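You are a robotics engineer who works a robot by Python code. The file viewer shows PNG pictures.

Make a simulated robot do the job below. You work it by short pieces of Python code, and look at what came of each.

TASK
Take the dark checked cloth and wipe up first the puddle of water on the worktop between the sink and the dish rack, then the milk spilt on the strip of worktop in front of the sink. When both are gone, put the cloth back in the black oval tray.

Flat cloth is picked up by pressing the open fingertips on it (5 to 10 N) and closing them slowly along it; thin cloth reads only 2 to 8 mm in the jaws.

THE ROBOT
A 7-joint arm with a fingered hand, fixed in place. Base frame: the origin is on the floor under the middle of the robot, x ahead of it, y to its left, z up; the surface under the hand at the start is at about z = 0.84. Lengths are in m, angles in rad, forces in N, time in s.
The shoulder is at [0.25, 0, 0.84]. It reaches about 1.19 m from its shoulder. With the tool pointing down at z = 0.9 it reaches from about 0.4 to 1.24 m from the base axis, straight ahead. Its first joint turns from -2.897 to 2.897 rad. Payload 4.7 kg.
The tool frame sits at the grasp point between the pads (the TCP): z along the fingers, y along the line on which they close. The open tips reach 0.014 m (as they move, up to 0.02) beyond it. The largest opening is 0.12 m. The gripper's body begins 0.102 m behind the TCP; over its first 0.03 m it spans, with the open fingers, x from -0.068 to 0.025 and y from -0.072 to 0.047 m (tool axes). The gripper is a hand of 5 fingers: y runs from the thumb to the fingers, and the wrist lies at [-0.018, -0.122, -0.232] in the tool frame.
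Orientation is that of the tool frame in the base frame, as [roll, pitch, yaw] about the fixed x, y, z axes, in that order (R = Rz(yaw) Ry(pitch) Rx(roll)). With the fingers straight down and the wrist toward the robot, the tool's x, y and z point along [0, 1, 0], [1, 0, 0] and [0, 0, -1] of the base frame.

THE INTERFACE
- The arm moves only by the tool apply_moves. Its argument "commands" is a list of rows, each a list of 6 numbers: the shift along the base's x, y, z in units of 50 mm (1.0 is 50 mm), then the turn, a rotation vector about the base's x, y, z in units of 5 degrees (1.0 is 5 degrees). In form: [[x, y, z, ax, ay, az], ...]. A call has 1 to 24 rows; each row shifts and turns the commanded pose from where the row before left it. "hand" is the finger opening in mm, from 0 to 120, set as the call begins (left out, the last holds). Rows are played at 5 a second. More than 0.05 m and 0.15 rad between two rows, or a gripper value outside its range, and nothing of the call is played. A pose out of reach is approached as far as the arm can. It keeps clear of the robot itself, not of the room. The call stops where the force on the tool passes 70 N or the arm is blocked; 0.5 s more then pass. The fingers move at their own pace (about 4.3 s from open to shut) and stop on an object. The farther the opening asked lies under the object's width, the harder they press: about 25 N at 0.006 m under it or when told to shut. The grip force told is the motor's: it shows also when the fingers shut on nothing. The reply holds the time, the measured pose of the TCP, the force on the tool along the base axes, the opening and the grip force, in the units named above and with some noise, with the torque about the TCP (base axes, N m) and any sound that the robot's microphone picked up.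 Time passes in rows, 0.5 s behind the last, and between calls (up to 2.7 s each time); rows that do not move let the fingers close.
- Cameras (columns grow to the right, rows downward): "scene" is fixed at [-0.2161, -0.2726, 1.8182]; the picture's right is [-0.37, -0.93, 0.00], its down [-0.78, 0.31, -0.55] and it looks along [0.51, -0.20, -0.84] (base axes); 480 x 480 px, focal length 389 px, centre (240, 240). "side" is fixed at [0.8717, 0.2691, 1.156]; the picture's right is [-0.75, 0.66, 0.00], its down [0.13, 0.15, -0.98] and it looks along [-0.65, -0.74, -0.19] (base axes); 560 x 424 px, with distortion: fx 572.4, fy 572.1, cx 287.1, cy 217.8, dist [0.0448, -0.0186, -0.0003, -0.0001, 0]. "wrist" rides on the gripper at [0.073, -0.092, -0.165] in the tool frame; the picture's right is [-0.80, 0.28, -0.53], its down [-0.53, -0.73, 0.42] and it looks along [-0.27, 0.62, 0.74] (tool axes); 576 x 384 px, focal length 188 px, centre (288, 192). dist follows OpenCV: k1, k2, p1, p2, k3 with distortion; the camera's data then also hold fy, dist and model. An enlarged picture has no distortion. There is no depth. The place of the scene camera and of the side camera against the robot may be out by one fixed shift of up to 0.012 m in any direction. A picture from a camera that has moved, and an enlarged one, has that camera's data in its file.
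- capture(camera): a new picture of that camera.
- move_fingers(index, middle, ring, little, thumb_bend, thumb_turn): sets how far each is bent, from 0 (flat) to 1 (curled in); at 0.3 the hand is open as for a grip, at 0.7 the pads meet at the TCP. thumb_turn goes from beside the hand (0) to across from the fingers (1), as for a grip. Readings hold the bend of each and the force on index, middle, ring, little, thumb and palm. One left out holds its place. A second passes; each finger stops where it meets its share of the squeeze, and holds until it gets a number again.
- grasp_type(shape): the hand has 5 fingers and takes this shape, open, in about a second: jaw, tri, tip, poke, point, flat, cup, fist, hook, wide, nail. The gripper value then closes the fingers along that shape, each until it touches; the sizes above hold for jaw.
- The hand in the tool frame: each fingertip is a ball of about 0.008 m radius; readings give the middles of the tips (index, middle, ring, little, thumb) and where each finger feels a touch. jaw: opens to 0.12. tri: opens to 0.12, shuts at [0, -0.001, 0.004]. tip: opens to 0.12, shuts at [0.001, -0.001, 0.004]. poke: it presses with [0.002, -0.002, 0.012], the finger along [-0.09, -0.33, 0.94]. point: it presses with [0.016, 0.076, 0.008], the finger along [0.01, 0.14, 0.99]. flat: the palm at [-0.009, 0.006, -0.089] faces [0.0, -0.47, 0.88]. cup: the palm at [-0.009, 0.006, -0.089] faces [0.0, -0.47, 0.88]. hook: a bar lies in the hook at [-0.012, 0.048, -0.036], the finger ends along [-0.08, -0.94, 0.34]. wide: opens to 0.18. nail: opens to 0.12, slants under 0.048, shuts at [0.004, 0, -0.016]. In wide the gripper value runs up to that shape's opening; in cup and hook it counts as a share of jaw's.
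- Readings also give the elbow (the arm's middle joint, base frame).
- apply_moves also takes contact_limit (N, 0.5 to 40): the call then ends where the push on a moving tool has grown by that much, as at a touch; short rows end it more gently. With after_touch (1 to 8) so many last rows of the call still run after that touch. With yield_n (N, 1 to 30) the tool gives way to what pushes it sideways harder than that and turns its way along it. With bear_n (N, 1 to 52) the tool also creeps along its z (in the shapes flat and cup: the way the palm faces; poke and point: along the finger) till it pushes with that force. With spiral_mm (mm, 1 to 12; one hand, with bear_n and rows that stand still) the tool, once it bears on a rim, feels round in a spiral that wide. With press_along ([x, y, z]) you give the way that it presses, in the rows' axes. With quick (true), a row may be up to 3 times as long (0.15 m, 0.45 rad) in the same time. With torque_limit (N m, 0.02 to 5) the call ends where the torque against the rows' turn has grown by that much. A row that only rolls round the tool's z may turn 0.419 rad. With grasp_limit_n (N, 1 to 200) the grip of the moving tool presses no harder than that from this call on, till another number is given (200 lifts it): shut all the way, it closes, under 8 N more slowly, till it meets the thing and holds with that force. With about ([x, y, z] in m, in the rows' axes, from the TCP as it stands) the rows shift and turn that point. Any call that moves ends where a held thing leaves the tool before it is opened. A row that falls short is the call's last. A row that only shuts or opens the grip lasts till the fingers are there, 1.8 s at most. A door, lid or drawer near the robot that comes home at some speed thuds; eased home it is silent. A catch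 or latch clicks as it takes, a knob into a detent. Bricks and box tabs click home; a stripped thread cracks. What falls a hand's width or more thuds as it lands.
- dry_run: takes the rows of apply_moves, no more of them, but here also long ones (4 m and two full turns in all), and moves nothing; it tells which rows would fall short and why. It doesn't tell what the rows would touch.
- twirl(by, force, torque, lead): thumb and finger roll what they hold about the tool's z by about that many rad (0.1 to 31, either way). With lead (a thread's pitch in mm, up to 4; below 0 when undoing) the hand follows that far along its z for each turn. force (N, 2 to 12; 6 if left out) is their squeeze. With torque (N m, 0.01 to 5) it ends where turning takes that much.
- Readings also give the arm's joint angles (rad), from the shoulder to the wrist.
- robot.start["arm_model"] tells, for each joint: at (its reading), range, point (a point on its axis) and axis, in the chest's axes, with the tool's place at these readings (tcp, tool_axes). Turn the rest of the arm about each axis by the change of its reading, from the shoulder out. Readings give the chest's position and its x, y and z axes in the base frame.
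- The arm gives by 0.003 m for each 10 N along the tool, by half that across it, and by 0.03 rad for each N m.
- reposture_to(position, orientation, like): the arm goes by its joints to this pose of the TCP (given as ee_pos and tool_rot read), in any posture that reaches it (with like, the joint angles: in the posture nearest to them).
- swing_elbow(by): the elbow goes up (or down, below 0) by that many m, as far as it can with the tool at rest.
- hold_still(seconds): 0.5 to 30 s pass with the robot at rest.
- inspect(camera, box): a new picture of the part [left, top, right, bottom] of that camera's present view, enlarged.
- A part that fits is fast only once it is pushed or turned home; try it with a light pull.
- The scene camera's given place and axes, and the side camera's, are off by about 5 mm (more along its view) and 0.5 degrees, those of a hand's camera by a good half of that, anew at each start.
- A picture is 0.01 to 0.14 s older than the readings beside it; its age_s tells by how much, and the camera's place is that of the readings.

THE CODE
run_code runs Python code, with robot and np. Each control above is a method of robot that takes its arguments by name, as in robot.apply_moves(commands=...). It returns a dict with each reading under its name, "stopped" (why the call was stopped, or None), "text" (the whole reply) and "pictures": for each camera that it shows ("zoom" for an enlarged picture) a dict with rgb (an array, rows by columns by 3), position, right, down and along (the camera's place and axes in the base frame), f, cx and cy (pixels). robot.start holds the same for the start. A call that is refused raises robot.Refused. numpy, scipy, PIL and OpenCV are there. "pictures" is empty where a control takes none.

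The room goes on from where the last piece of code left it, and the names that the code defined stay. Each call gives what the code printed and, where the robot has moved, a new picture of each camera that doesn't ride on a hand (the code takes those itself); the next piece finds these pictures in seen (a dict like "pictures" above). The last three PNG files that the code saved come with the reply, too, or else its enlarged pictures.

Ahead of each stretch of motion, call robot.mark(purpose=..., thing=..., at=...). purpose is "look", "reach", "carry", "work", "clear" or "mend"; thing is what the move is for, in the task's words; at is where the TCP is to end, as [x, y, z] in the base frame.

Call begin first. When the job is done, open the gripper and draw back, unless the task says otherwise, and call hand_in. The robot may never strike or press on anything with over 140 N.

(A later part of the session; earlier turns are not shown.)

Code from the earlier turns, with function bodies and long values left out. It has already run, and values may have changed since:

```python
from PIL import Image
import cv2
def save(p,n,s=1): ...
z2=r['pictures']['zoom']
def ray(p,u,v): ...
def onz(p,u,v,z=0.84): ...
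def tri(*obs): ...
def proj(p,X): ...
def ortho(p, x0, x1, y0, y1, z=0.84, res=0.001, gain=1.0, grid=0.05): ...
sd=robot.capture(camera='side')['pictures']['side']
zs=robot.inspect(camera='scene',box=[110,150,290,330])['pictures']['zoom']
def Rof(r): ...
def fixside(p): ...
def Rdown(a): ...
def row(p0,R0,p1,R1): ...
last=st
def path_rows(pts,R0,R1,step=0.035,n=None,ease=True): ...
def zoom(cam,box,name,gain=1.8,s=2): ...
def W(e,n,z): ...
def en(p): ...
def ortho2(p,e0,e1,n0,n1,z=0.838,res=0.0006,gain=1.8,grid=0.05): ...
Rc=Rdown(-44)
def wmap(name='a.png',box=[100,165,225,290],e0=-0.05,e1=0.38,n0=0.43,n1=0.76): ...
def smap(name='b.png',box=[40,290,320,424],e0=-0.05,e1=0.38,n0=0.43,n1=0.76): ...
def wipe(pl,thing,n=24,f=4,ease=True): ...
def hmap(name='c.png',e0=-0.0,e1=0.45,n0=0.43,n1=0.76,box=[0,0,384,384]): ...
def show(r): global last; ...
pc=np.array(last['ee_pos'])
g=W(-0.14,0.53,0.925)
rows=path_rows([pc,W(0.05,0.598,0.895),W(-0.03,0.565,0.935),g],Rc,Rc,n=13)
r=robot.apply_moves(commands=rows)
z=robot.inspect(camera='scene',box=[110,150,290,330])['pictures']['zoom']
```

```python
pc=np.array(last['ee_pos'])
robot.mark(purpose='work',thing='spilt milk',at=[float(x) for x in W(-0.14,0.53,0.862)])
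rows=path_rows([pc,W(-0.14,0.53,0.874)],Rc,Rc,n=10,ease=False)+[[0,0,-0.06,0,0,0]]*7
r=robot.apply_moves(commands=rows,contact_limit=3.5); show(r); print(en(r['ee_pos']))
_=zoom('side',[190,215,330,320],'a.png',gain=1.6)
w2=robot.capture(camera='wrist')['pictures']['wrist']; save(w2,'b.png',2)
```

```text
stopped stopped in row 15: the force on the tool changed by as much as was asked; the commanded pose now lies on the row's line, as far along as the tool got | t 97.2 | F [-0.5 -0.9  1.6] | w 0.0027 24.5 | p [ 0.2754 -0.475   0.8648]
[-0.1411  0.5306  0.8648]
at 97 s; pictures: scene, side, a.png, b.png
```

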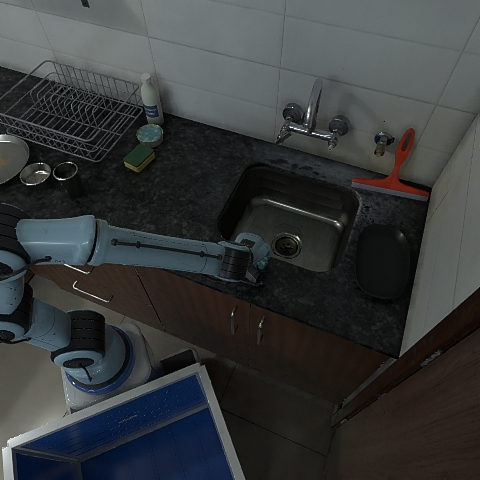

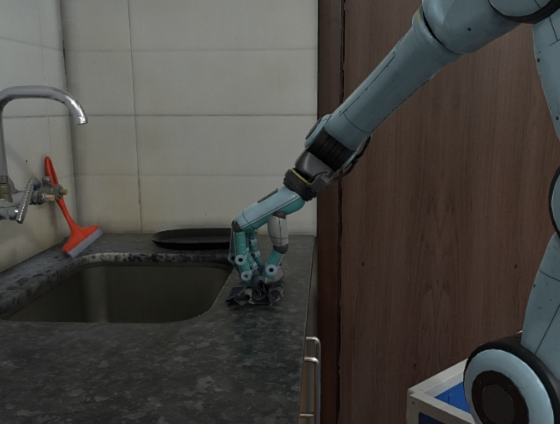

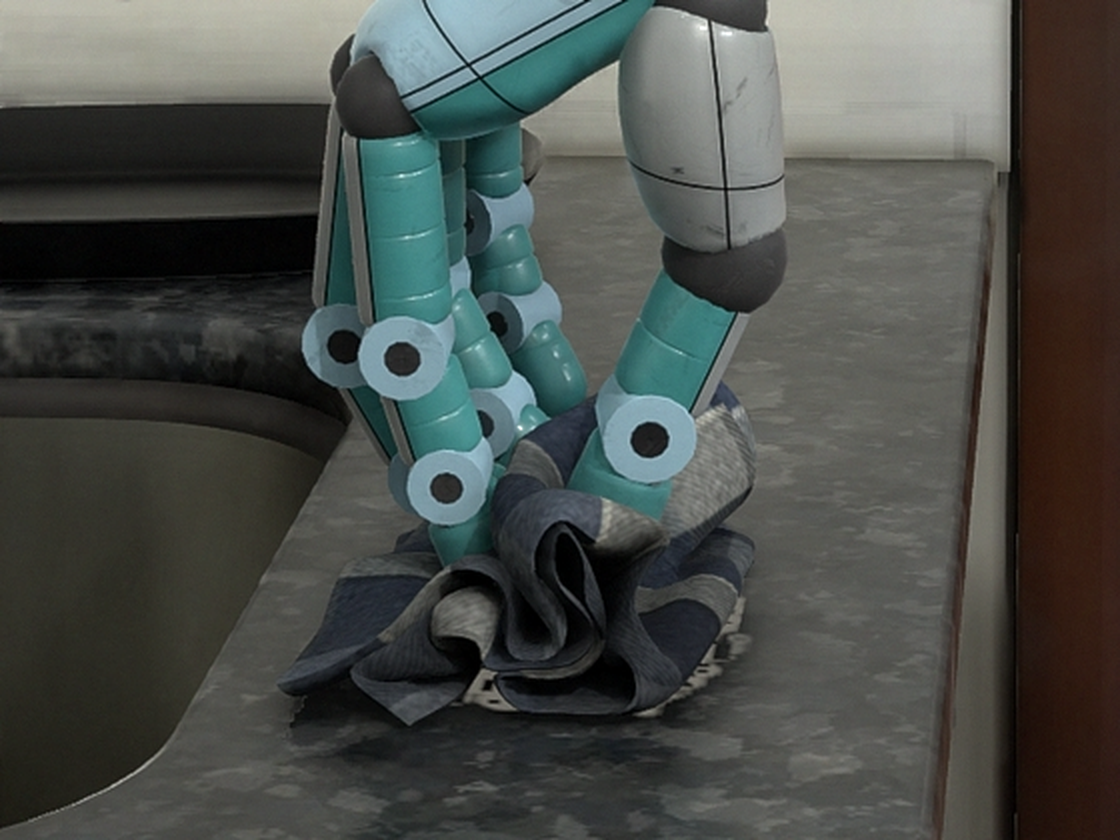

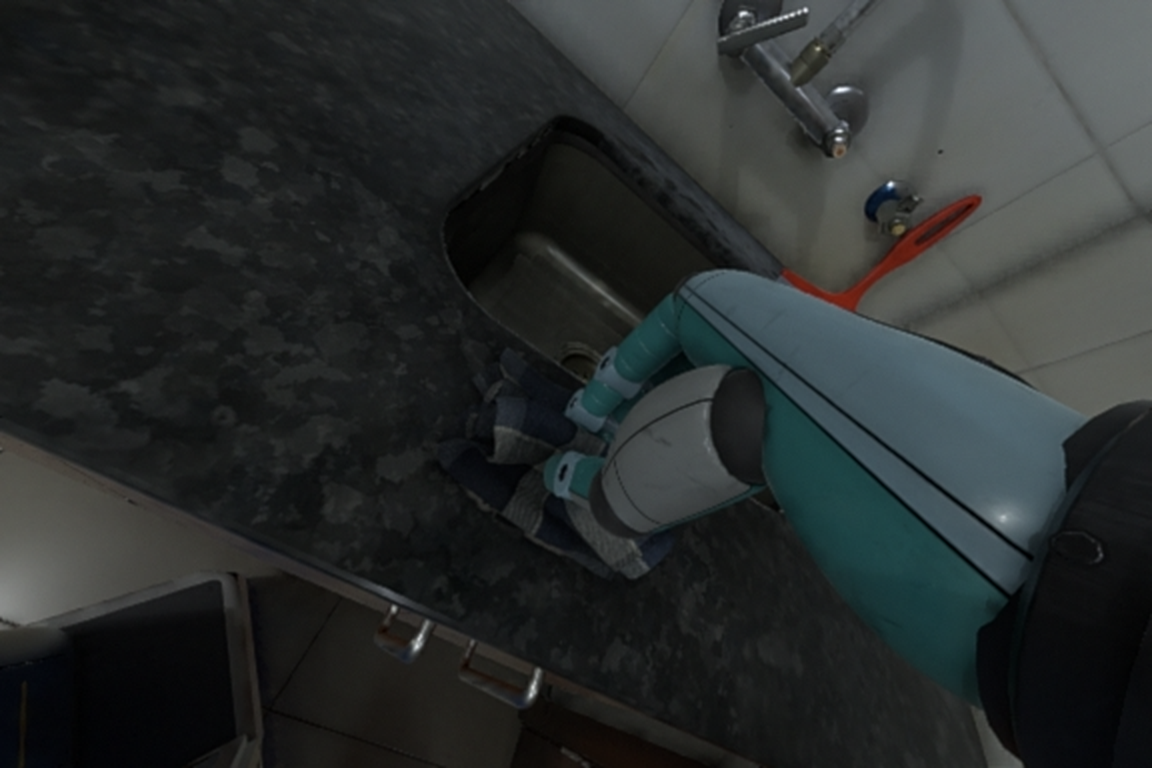

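```python
r=wipe([(-0.155,0.517),(-0.135,0.511),(-0.112,0.52),(-0.125,0.535),(-0.16,0.53),(-0.20,0.521),(-0.24,0.52)],'spilt milk',n=72,f=4)
def mmap():
    _=wmap('a.png',box=[180,205,320,345],e0=-0.4,e1=0.03,n0=0.40,n1=0.66)
    _=zoom('side',[190,225,330,330],'b.png',gain=1.6)
    _=hmap('c.png',e0=-0.4,e1=0.03,n0=0.40,n1=0.66)
mmap()
```

```text
stopped None | t 102.5 | F [-1.5 -0.5  4.7] | w 0.0027 24.9 | p [ 0.2869 -0.447   0.8613]
[-0.1132  0.5189  0.8613]
stopped None | t 108.0 | F [1.6 1.6 3.4] | w 0.0027 25.4 | p [ 0.2496 -0.494   0.8604]
[-0.1728  0.5258  0.8604]
stopped None | t 113.0 | F [1.1 0.  3.1] | w 0.0027 24.7 | p [ 0.1983 -0.5356  0.8601]
[-0.2385  0.5189  0.8601]
at 113 s; pictures: scene, side, a.png, b.png, c.png
```

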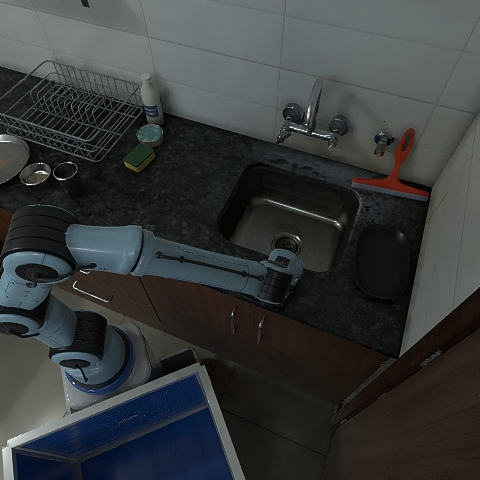

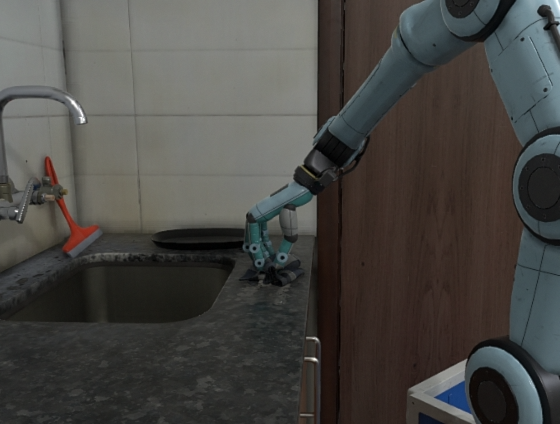

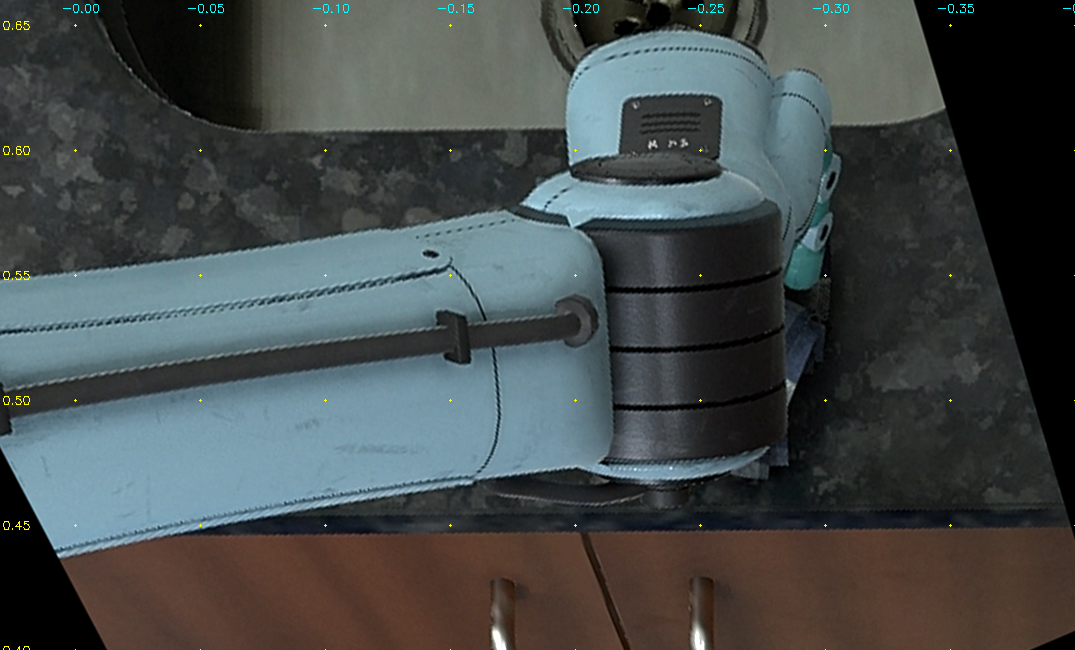

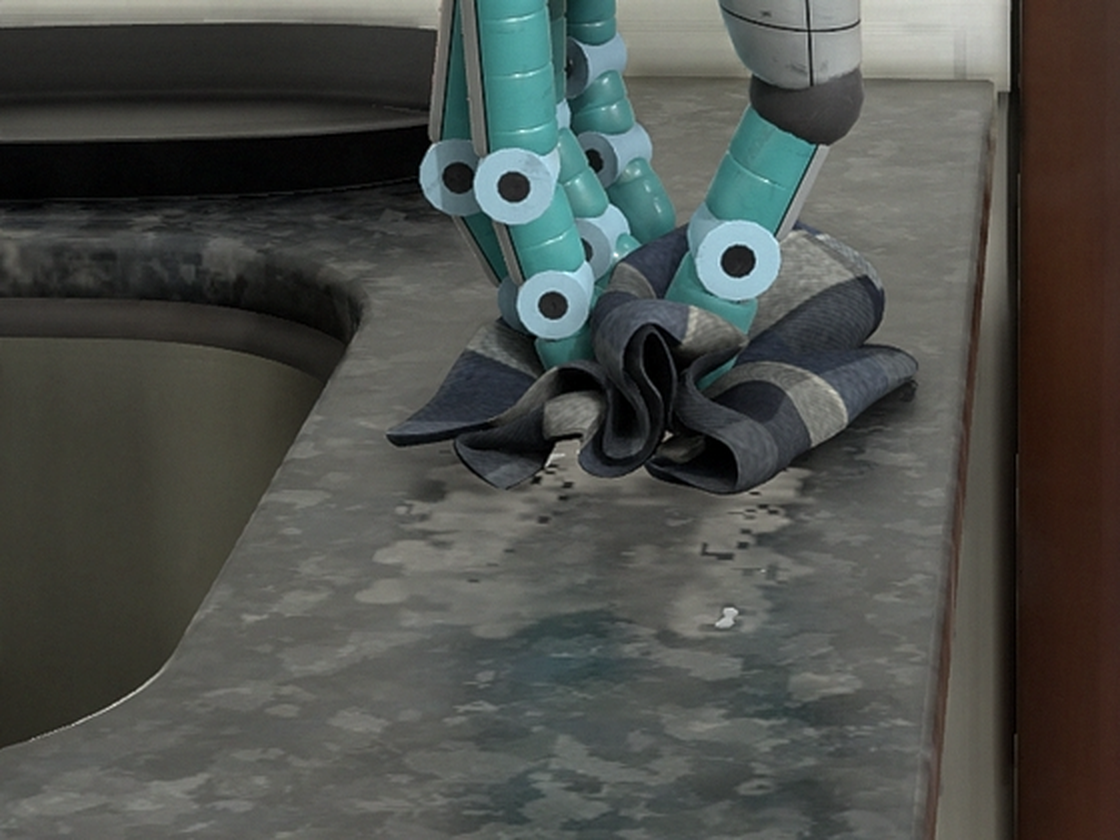

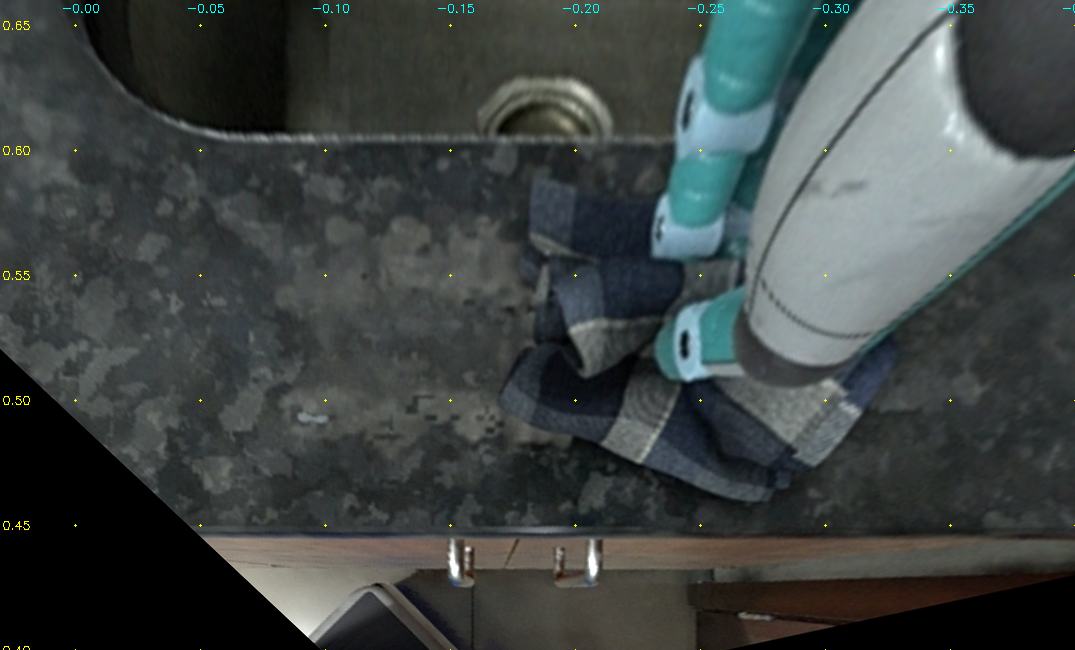

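```python
r=wipe([(-0.222,0.548),(-0.16,0.556),(-0.095,0.553),(-0.07,0.525),(-0.092,0.497),(-0.16,0.495),(-0.23,0.497),(-0.275,0.51)],'spilt milk',n=72,f=6)
mmap()
```

```text
stopped None | t 118.4 | F [-2.6 -1.4  5.6] | w 0.0027 24.9 | p [ 0.3114 -0.4806  0.86  ]
[-0.1196  0.56    0.86  ]
stopped None | t 123.8 | F [1.8 3.  5.4] | w 0.0027 24.7 | p [ 0.2515 -0.4447  0.8591]
[-0.1366  0.4923  0.8591]
stopped None | t 129.2 | F [0.5 2.4 5.3] | w 0.0027 24.4 | p [ 0.1666 -0.5543  0.858 ]
[-0.2741  0.5098  0.858 ]
at 129 s; pictures: scene, side, a.png, b.png, c.png
```

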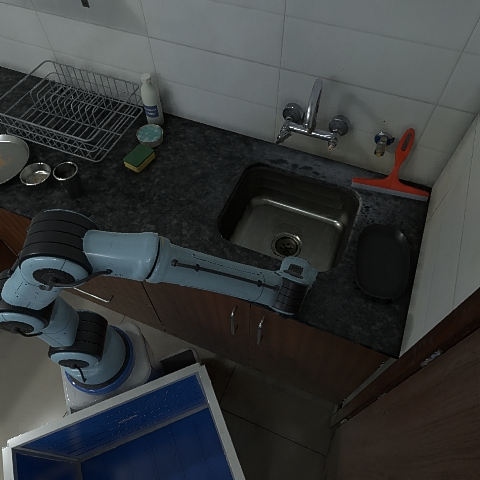

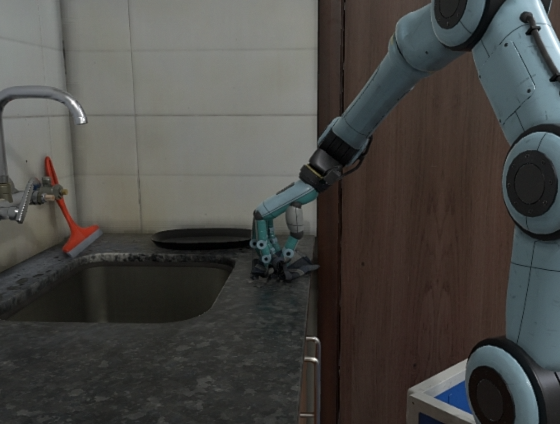

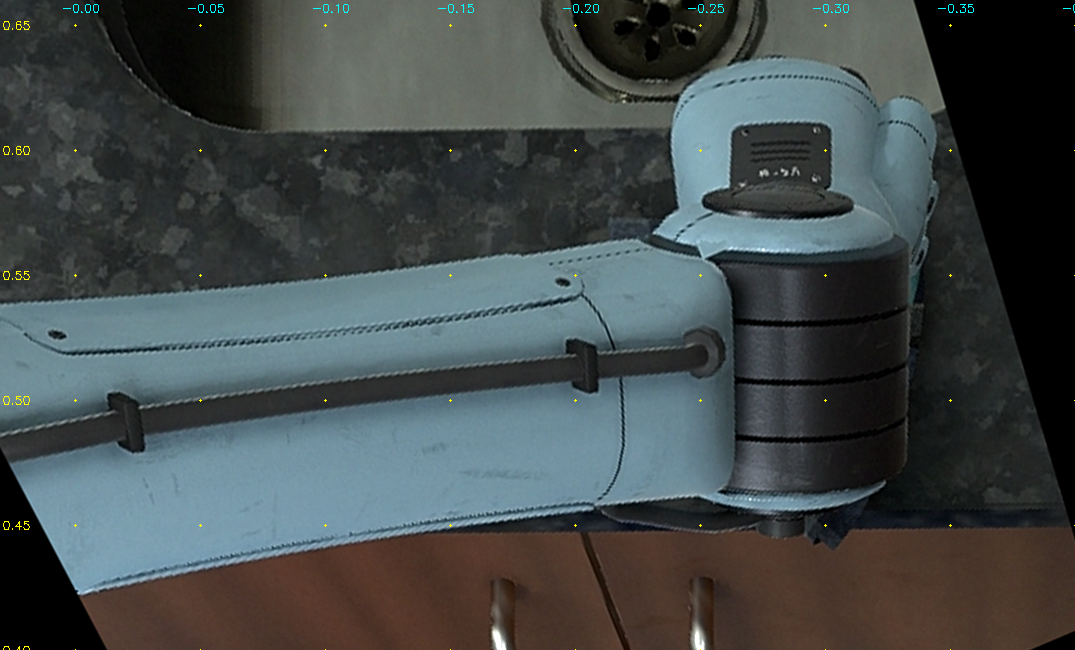

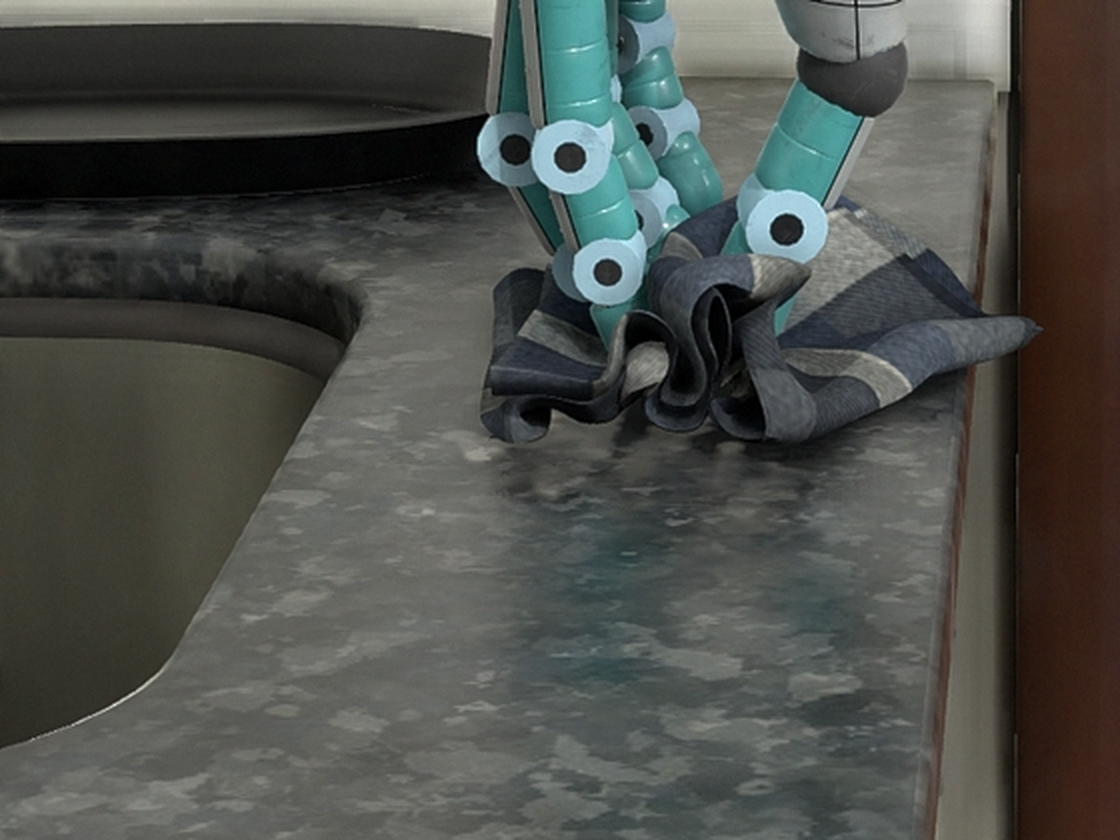

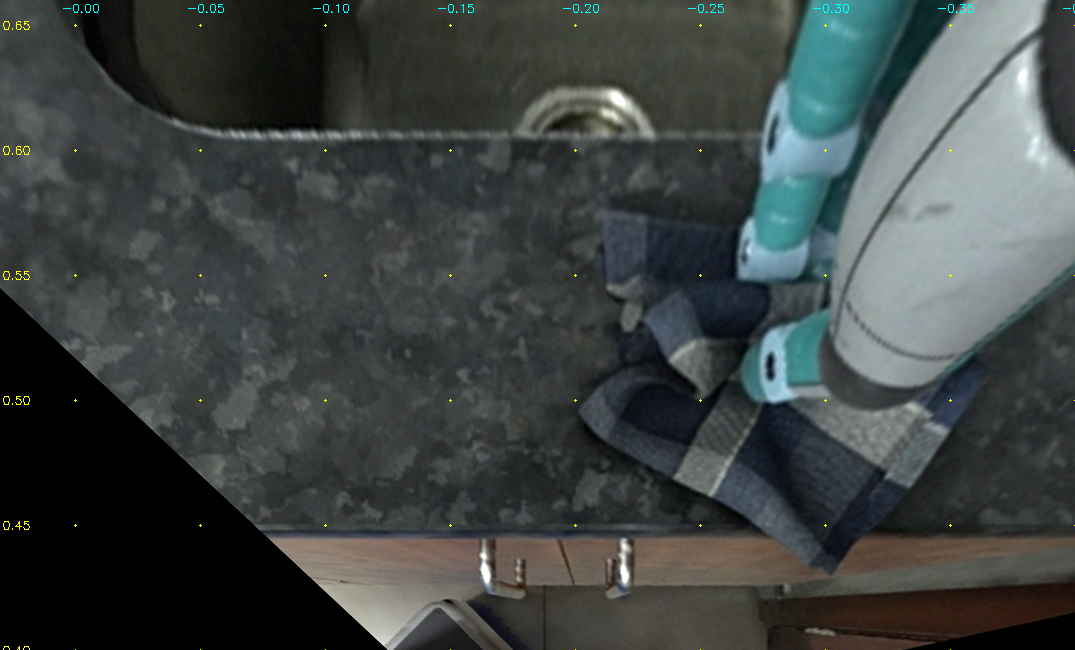

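```python
zz=robot.inspect(camera='side',box=[222,250,318,322])['pictures']['zoom']
zh=robot.inspect(camera='wrist',box=[140,140,300,300])['pictures']['zoom']
a=dict(e0=-0.33,e1=-0.03,n0=0.44,n1=0.62,res=0.0004)
Image.fromarray(np.vstack([ortho2(fixside(zz),z=0.838,gain=2,**a),ortho2(zh,z=0.84,gain=2.8,**a),ortho2(zs,gain=2.6,**a)])).save('a.png')
Image.fromarray(np.clip(np.asarray(zz['rgb'])*2.0,0,255).astype(np.uint8)).resize((1120,840),Image.LANCZOS).save('b.png')
```

```text
at 129 s; pictures: a.png, b.png
```

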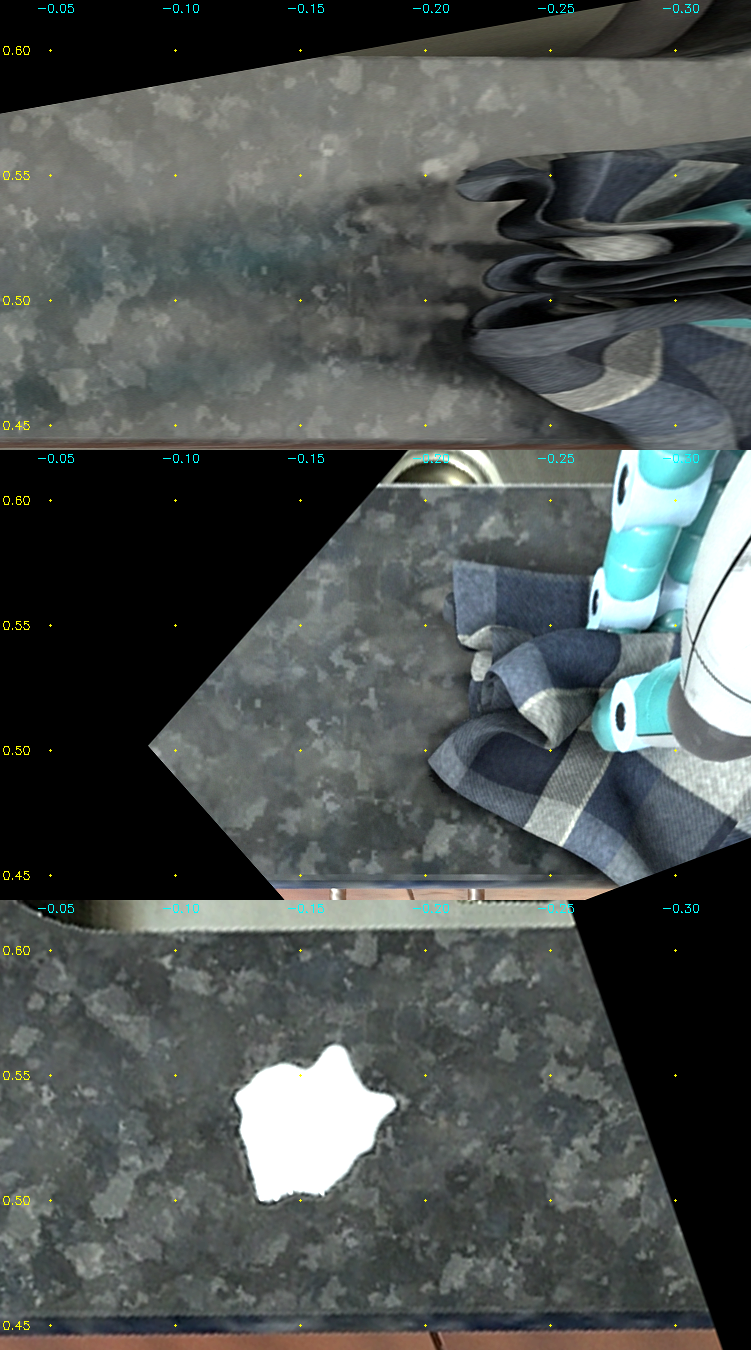

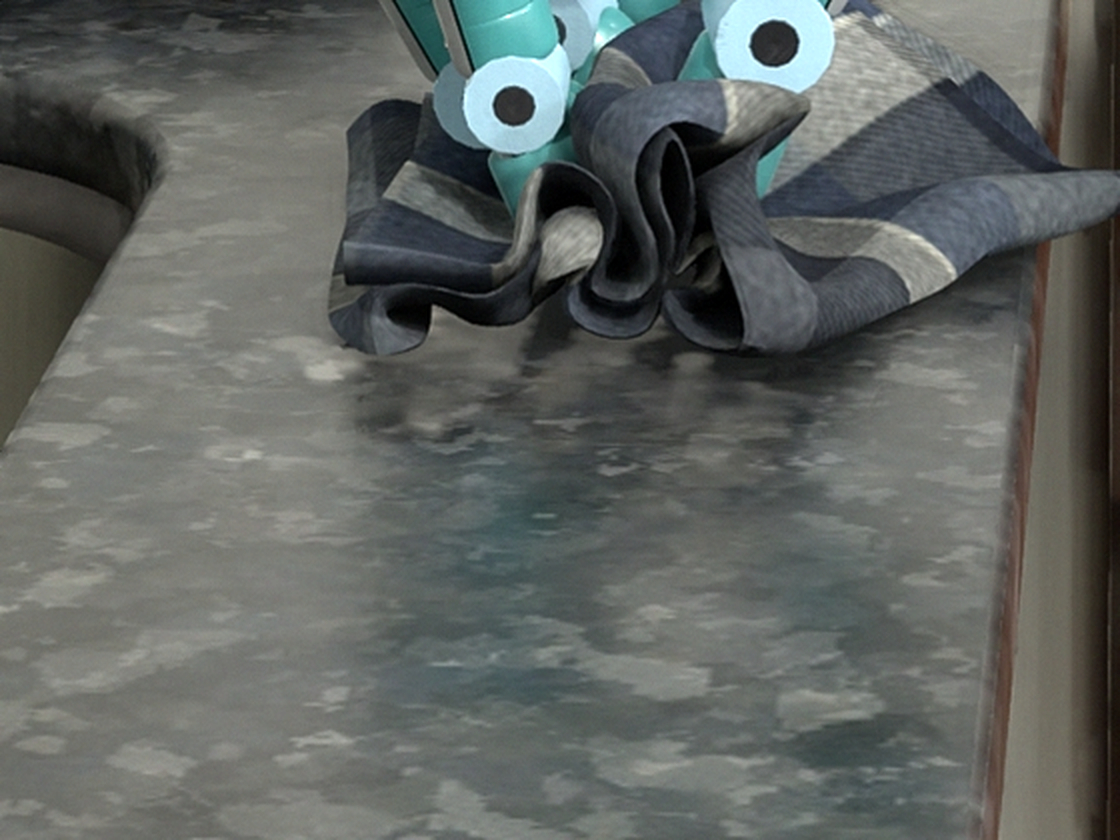

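```python
r=wipe([(-0.27,0.543),(-0.21,0.553),(-0.14,0.549),(-0.112,0.525),(-0.14,0.503),(-0.22,0.505),(-0.28,0.518),(-0.325,0.525)],'spilt milk',n=60,f=7)
def mcheck():
    zz=robot.inspect(camera='side',box=[222,245,318,317])['pictures']['zoom']
    zh=robot.inspect(camera='wrist',box=[70,90,310,330])['pictures']['zoom']
    a=dict(e0=-0.38,e1=-0.03,n0=0.44,n1=0.62,res=0.0004)
    Image.fromarray(np.vstack([ortho2(fixside(zz),z=0.838,gain=2,**a),ortho2(zh,z=0.84,gain=2.8,**a),ortho2(zs,gain=2.6,**a)])).save('a.png')
    Image.fromarray(np.clip(np.asarray(zz['rgb'])*2.0,0,255).astype(np.uint8)).resize((1120,840),Image.LANCZOS).save('b.png')
mcheck()
```

```text
stopped None | t 134.6 | F [-1.  -2.5  5.9] | w 0.0006 25.1 | p [ 0.287  -0.4907  0.8581]
[-0.144   0.5499  0.8581]
stopped None | t 140.1 | F [2.6 2.9 7.6] | w 0.0006 25.2 | p [ 0.1862 -0.5347  0.8581]
[-0.2464  0.5098  0.8581]
stopped None | t 143.1 | F [3.  2.4 7.8] | w 0.0006 24.8 | p [ 0.1412 -0.6006  0.8586]
[-0.3248  0.5245  0.8586]
at 143 s; pictures: scene, side, a.png, b.png
```

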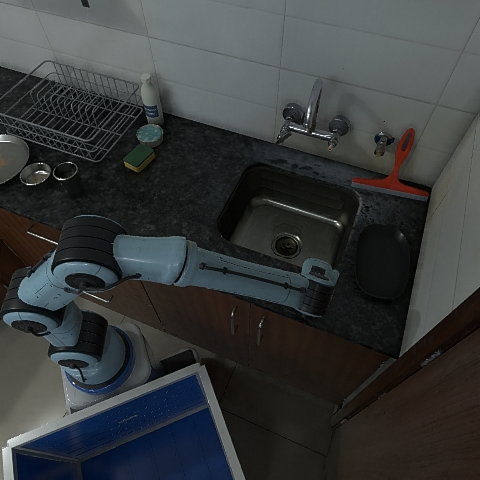

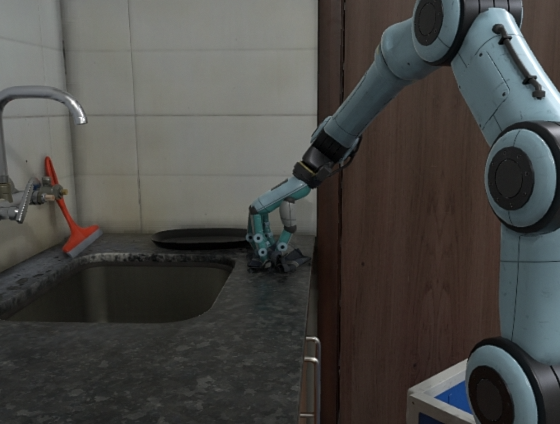

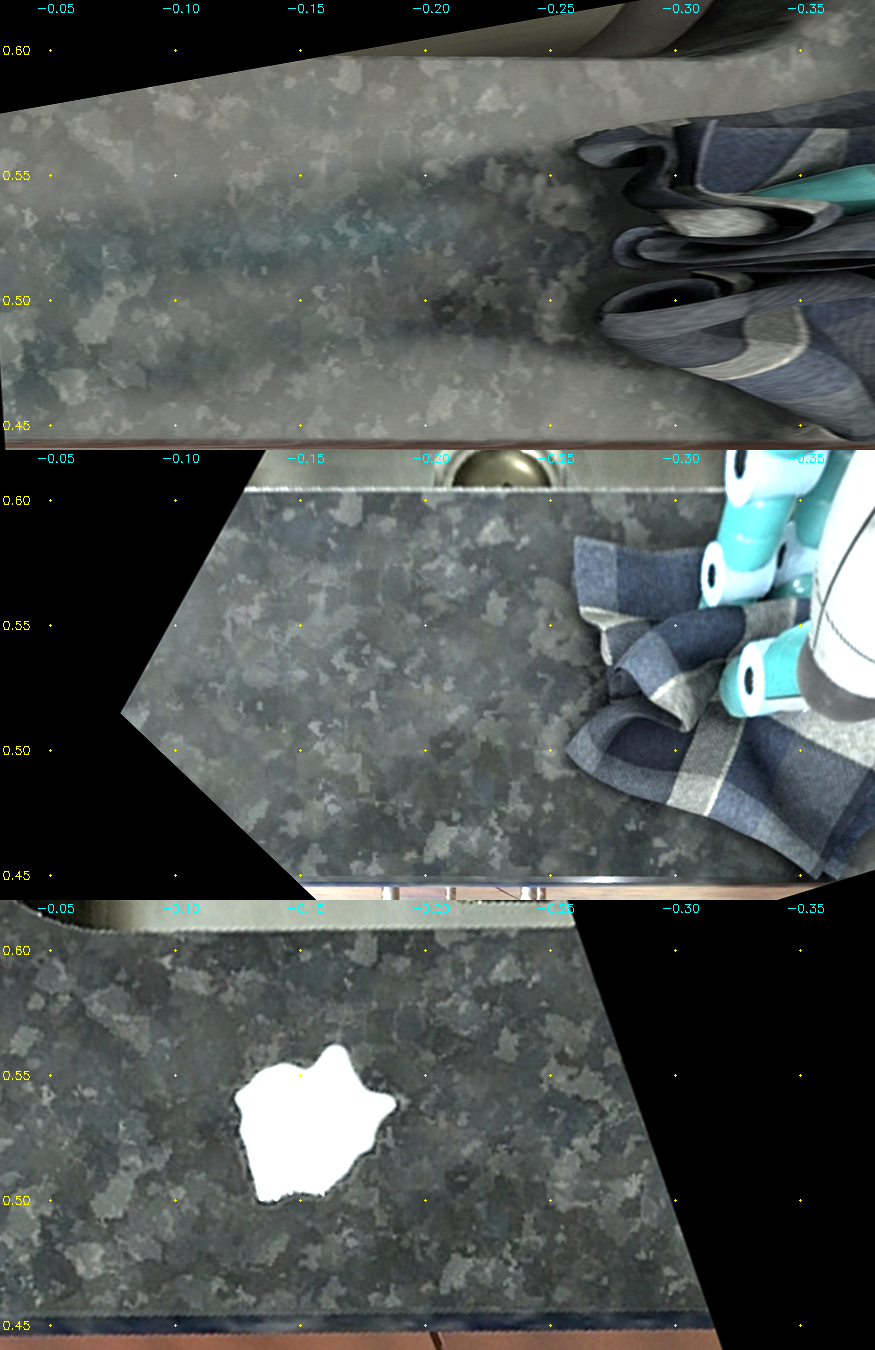

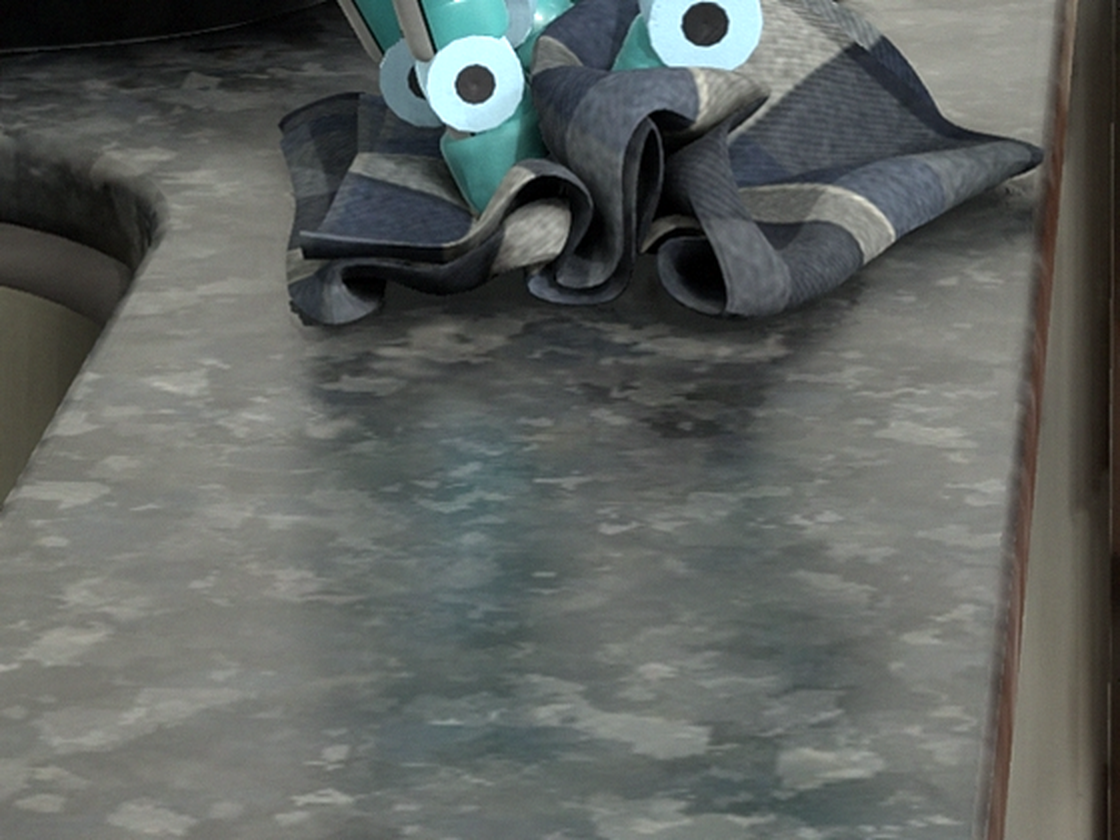

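```python
print(last['text'])
_=zoom('side',[232,215,326,286],'a.png',gain=2)
_=zoom('wrist',[200,160,360,320],'b.png',gain=2.2)
```

```text
clock: 143.1
ee_pos: [0.1412, -0.6006, 0.8586]
tool_rot: [3.137, -0.004, 0.808]
contact_force: [3.0, 2.4, 7.8]
torque: [0.06, -0.06, -0.02]
gripper_width: 0.0006
grasp_force: 24.8
shape: jaw
bend: [0.65, 0.67, 0.71, 0.71, 0.69, 1.0]
finger forces: [0.1, 0.0, 0.0, 0.0, 0.1, 0.0]
fingertips: [[0.0114, 0.0111, 0.0056], [-0.0125, 0.0118, 0.0052], [-0.0331, 0.0028, 0.0002], [-0.0509, 0.0043, -0.0145], [0.0027, -0.0091, 0.0022]]
joint angles: [1.95, -0.002, 0.597, 1.478, 0.761, 0.951, -1.604]
elbow: [0.1889, -0.1602, 1.263]
joints allow a turn about the tool's z of: [0.873, -1.92]
chest position: [0.2499, 0.0004, 0.8392]
chest axes: [[1.0, 0.0, -0.0001], [0.0, 1.0, -0.0001], [0.0001, 0.0001, 1.0]]
at 143 s; pictures: a.png, b.png
```

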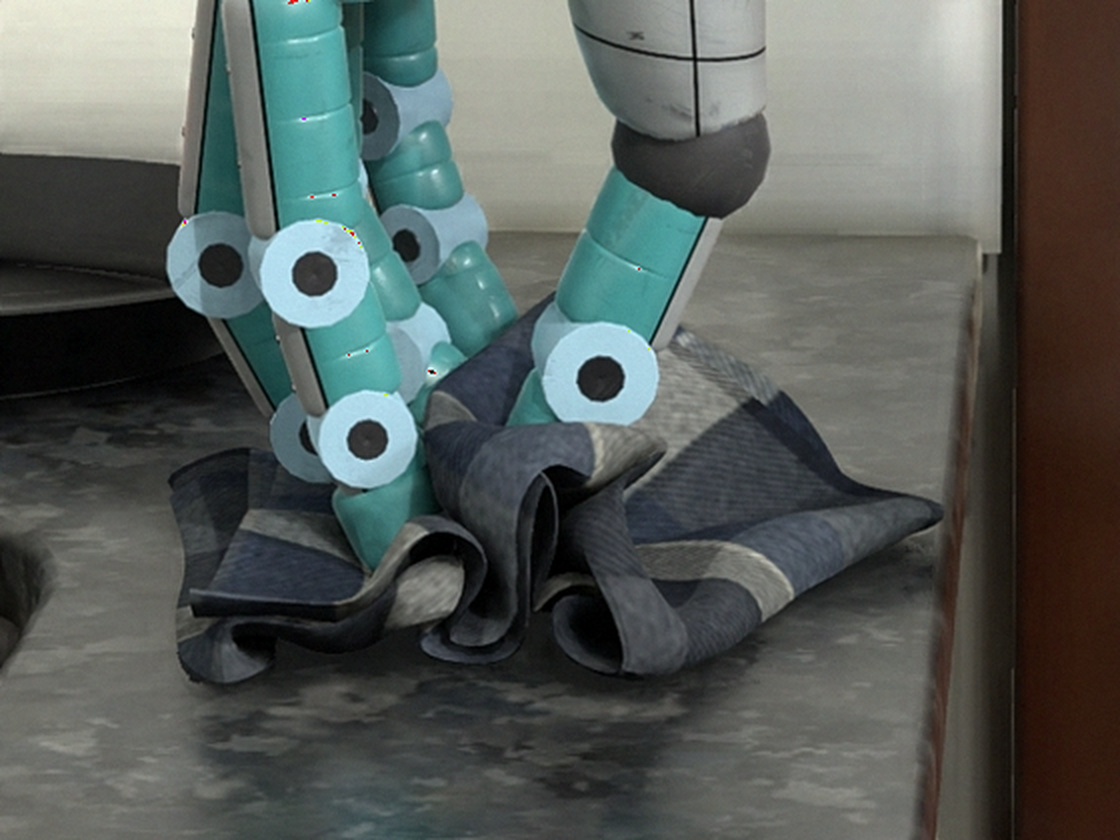

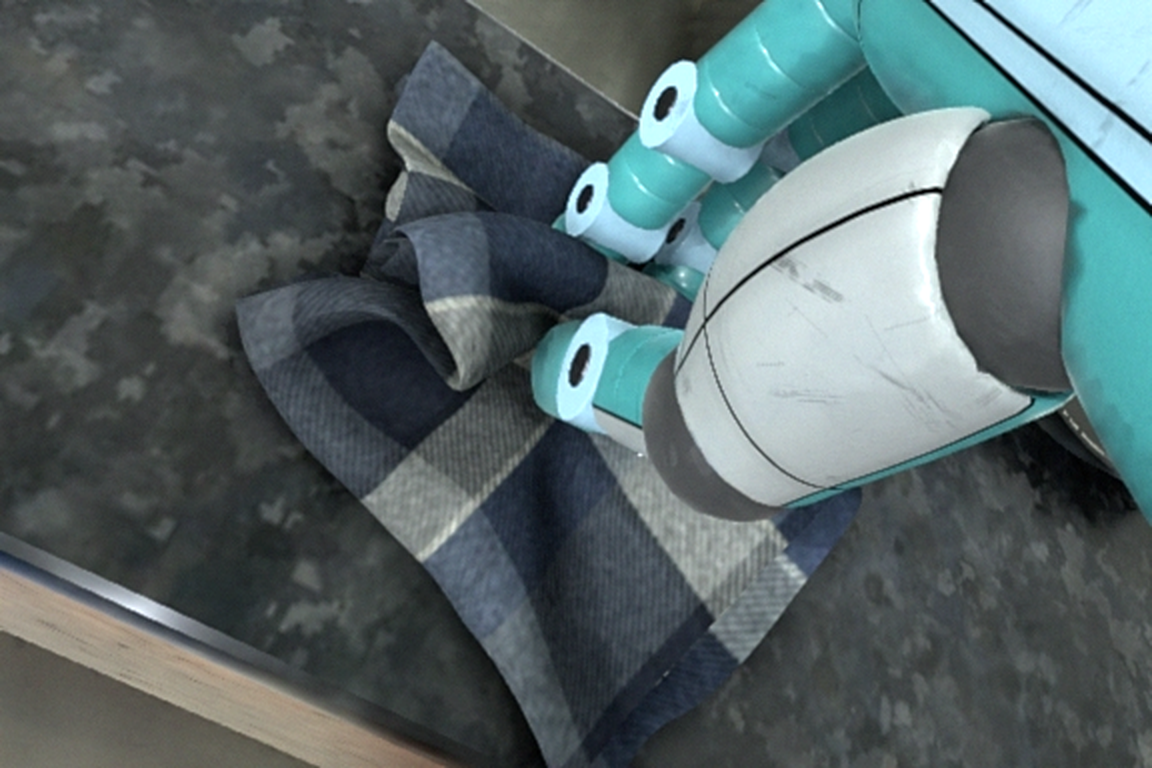

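```python
zt2=robot.inspect(camera='scene',box=[330,205,430,305])['pictures']['zoom']
Image.fromarray(ortho2(zt2,-0.62,-0.38,0.53,0.88,z=0.86,res=0.0005,gain=3.0)).save('c.png')
pc=np.array(last['ee_pos'])
g=W(-0.493,0.703,0.935)
robot.mark(purpose='carry',thing='dark checked cloth',at=[float(x) for x in W(-0.495,0.705,0.868)])
rows=path_rows([pc,W(-0.33,0.528,0.90),W(-0.40,0.575,0.955),W(-0.475,0.665,0.955),g],Rc,Rc,n=18)
r=robot.apply_moves(commands=rows); show(r); print(en(r['ee_pos']))
zz=robot.inspect(camera='side',box=[218,238,322,316])['pictures']['zoom']
Image.fromarray(np.clip(np.asarray(zz['rgb'])*2.0,0,255).astype(np.uint8)).resize((1120,840),Image.LANCZOS).save('b.png')
zh=robot.inspect(camera='wrist',box=[0,144,240,384])['pictures']['zoom']
zc=robot.inspect(camera='scene',box=[200,220,350,370])['pictures']['zoom']
a=dict(e0=-0.42,e1=-0.03,n0=0.44,n1=0.62,res=0.0004)
Image.fromarray(np.vstack([ortho2(fixside(zz),z=0.838,gain=2.,**a),ortho2(zh,z=0.84,gain=2.8,**a),ortho2(zc,gain=2.6,**a)])).save('a.png')
```

```text
stopped None | t 147.2 | F [ 0.4  0.  -1.1] | w 0.0003 25.3 | p [ 0.148  -0.8489  0.9326]
[-0.4956  0.7049  0.9326]
at 148 s; pictures: scene, side, c.png, b.png, a.png
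```

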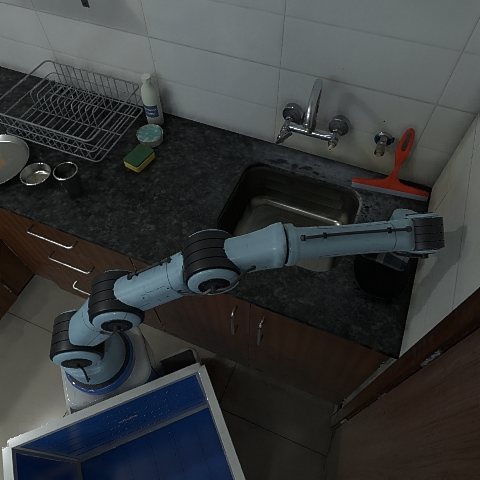

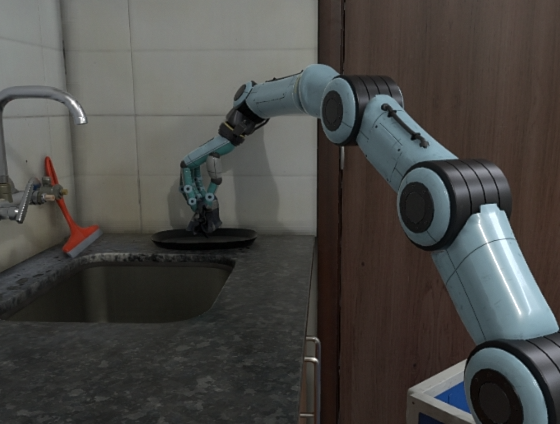

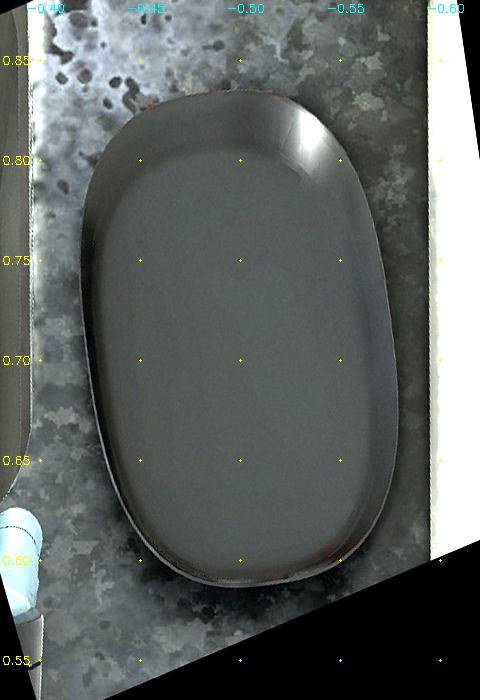

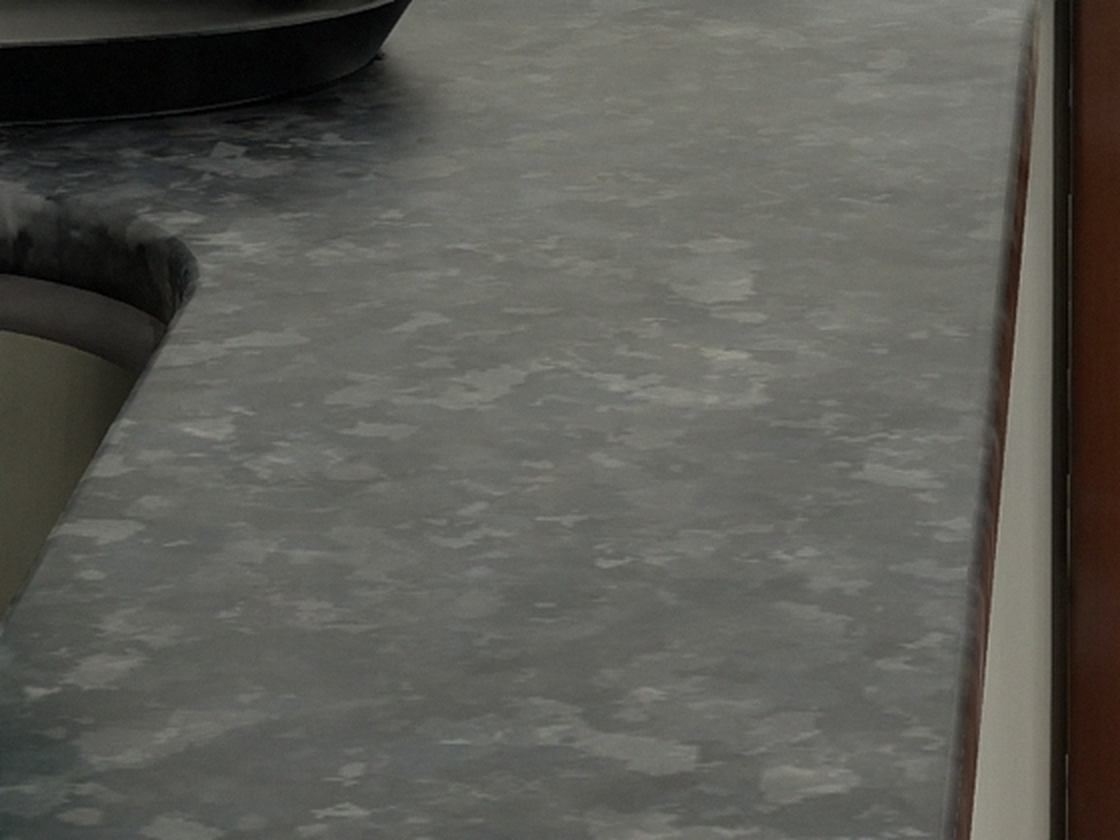

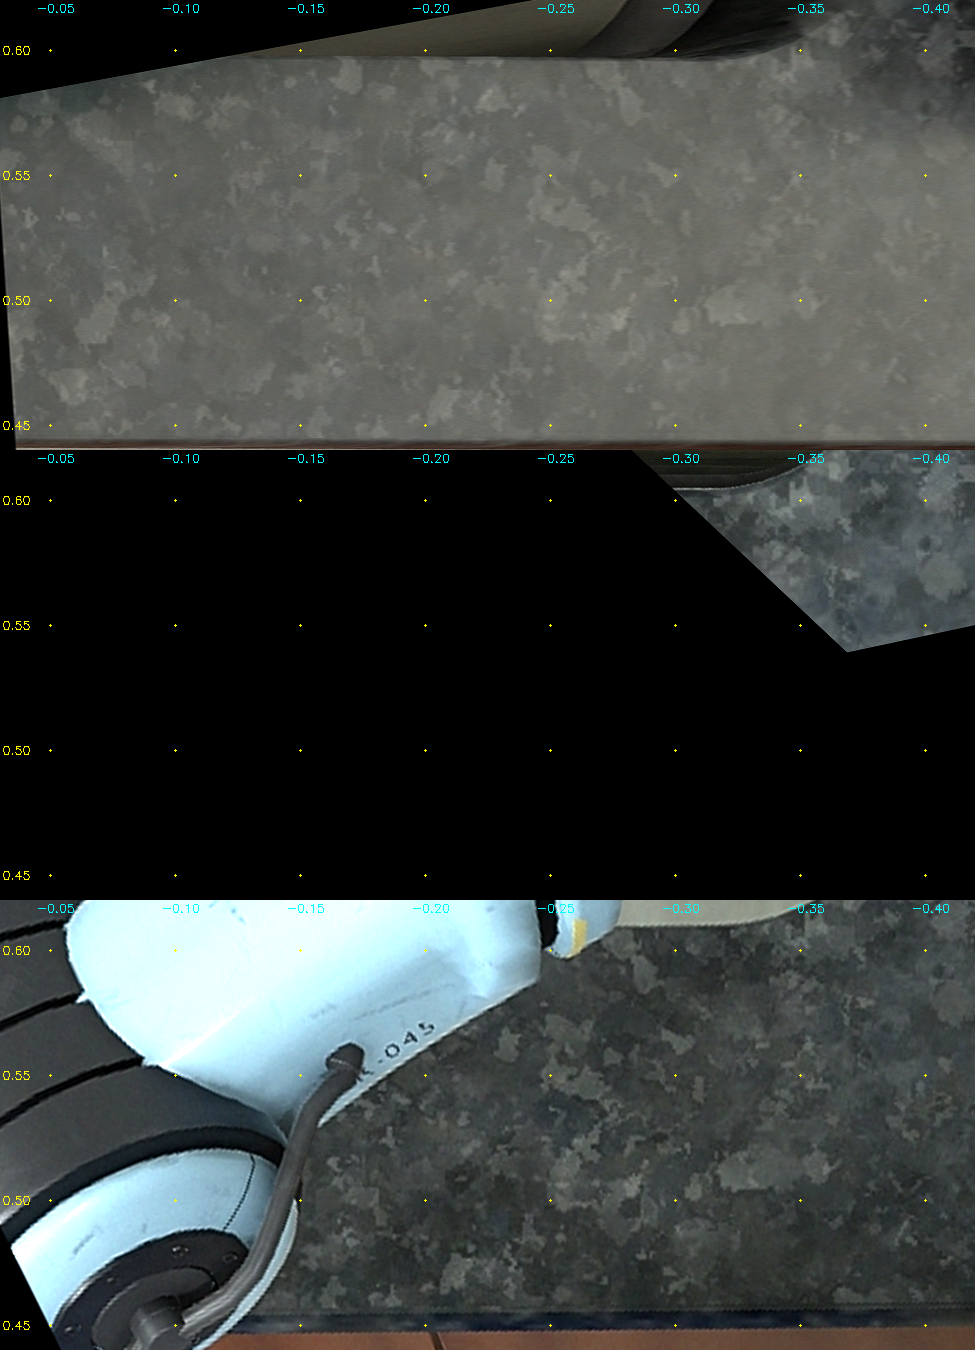

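```python
z2n=robot.inspect(camera='side',box=[140,190,280,296])['pictures']['zoom']
sdn=robot.capture(camera='side')['pictures']['side']
def dif(a,b,k=8,s=1.0):
    a=cv2.GaussianBlur(np.asarray(a,float).mean(2),(0,0),s); b=cv2.GaussianBlur(np.asarray(b,float).mean(2),(0,0),s)
    g=np.median(a/np.maximum(b,1)); return np.clip(128+k*(b*g-a),0,255).astype(np.uint8)
Image.fromarray(dif(z2['rgb'],z2n['rgb'])).resize((1120,840)).save('a.png')
Image.fromarray(dif(sd['rgb'][224:424,20:340],sdn['rgb'][224:424,20:340],s=0.7)).resize((1280,800),Image.BICUBIC).save('b.png')
w2=robot.capture(camera='wrist')['pictures']['wrist']; Image.fromarray(np.clip(w2['rgb']*1.8,0,255).astype(np.uint8)).resize((1152,768),Image.LANCZOS).save('c.png')
```

```text
at 148 s; pictures: a.png, b.png, c.png
```

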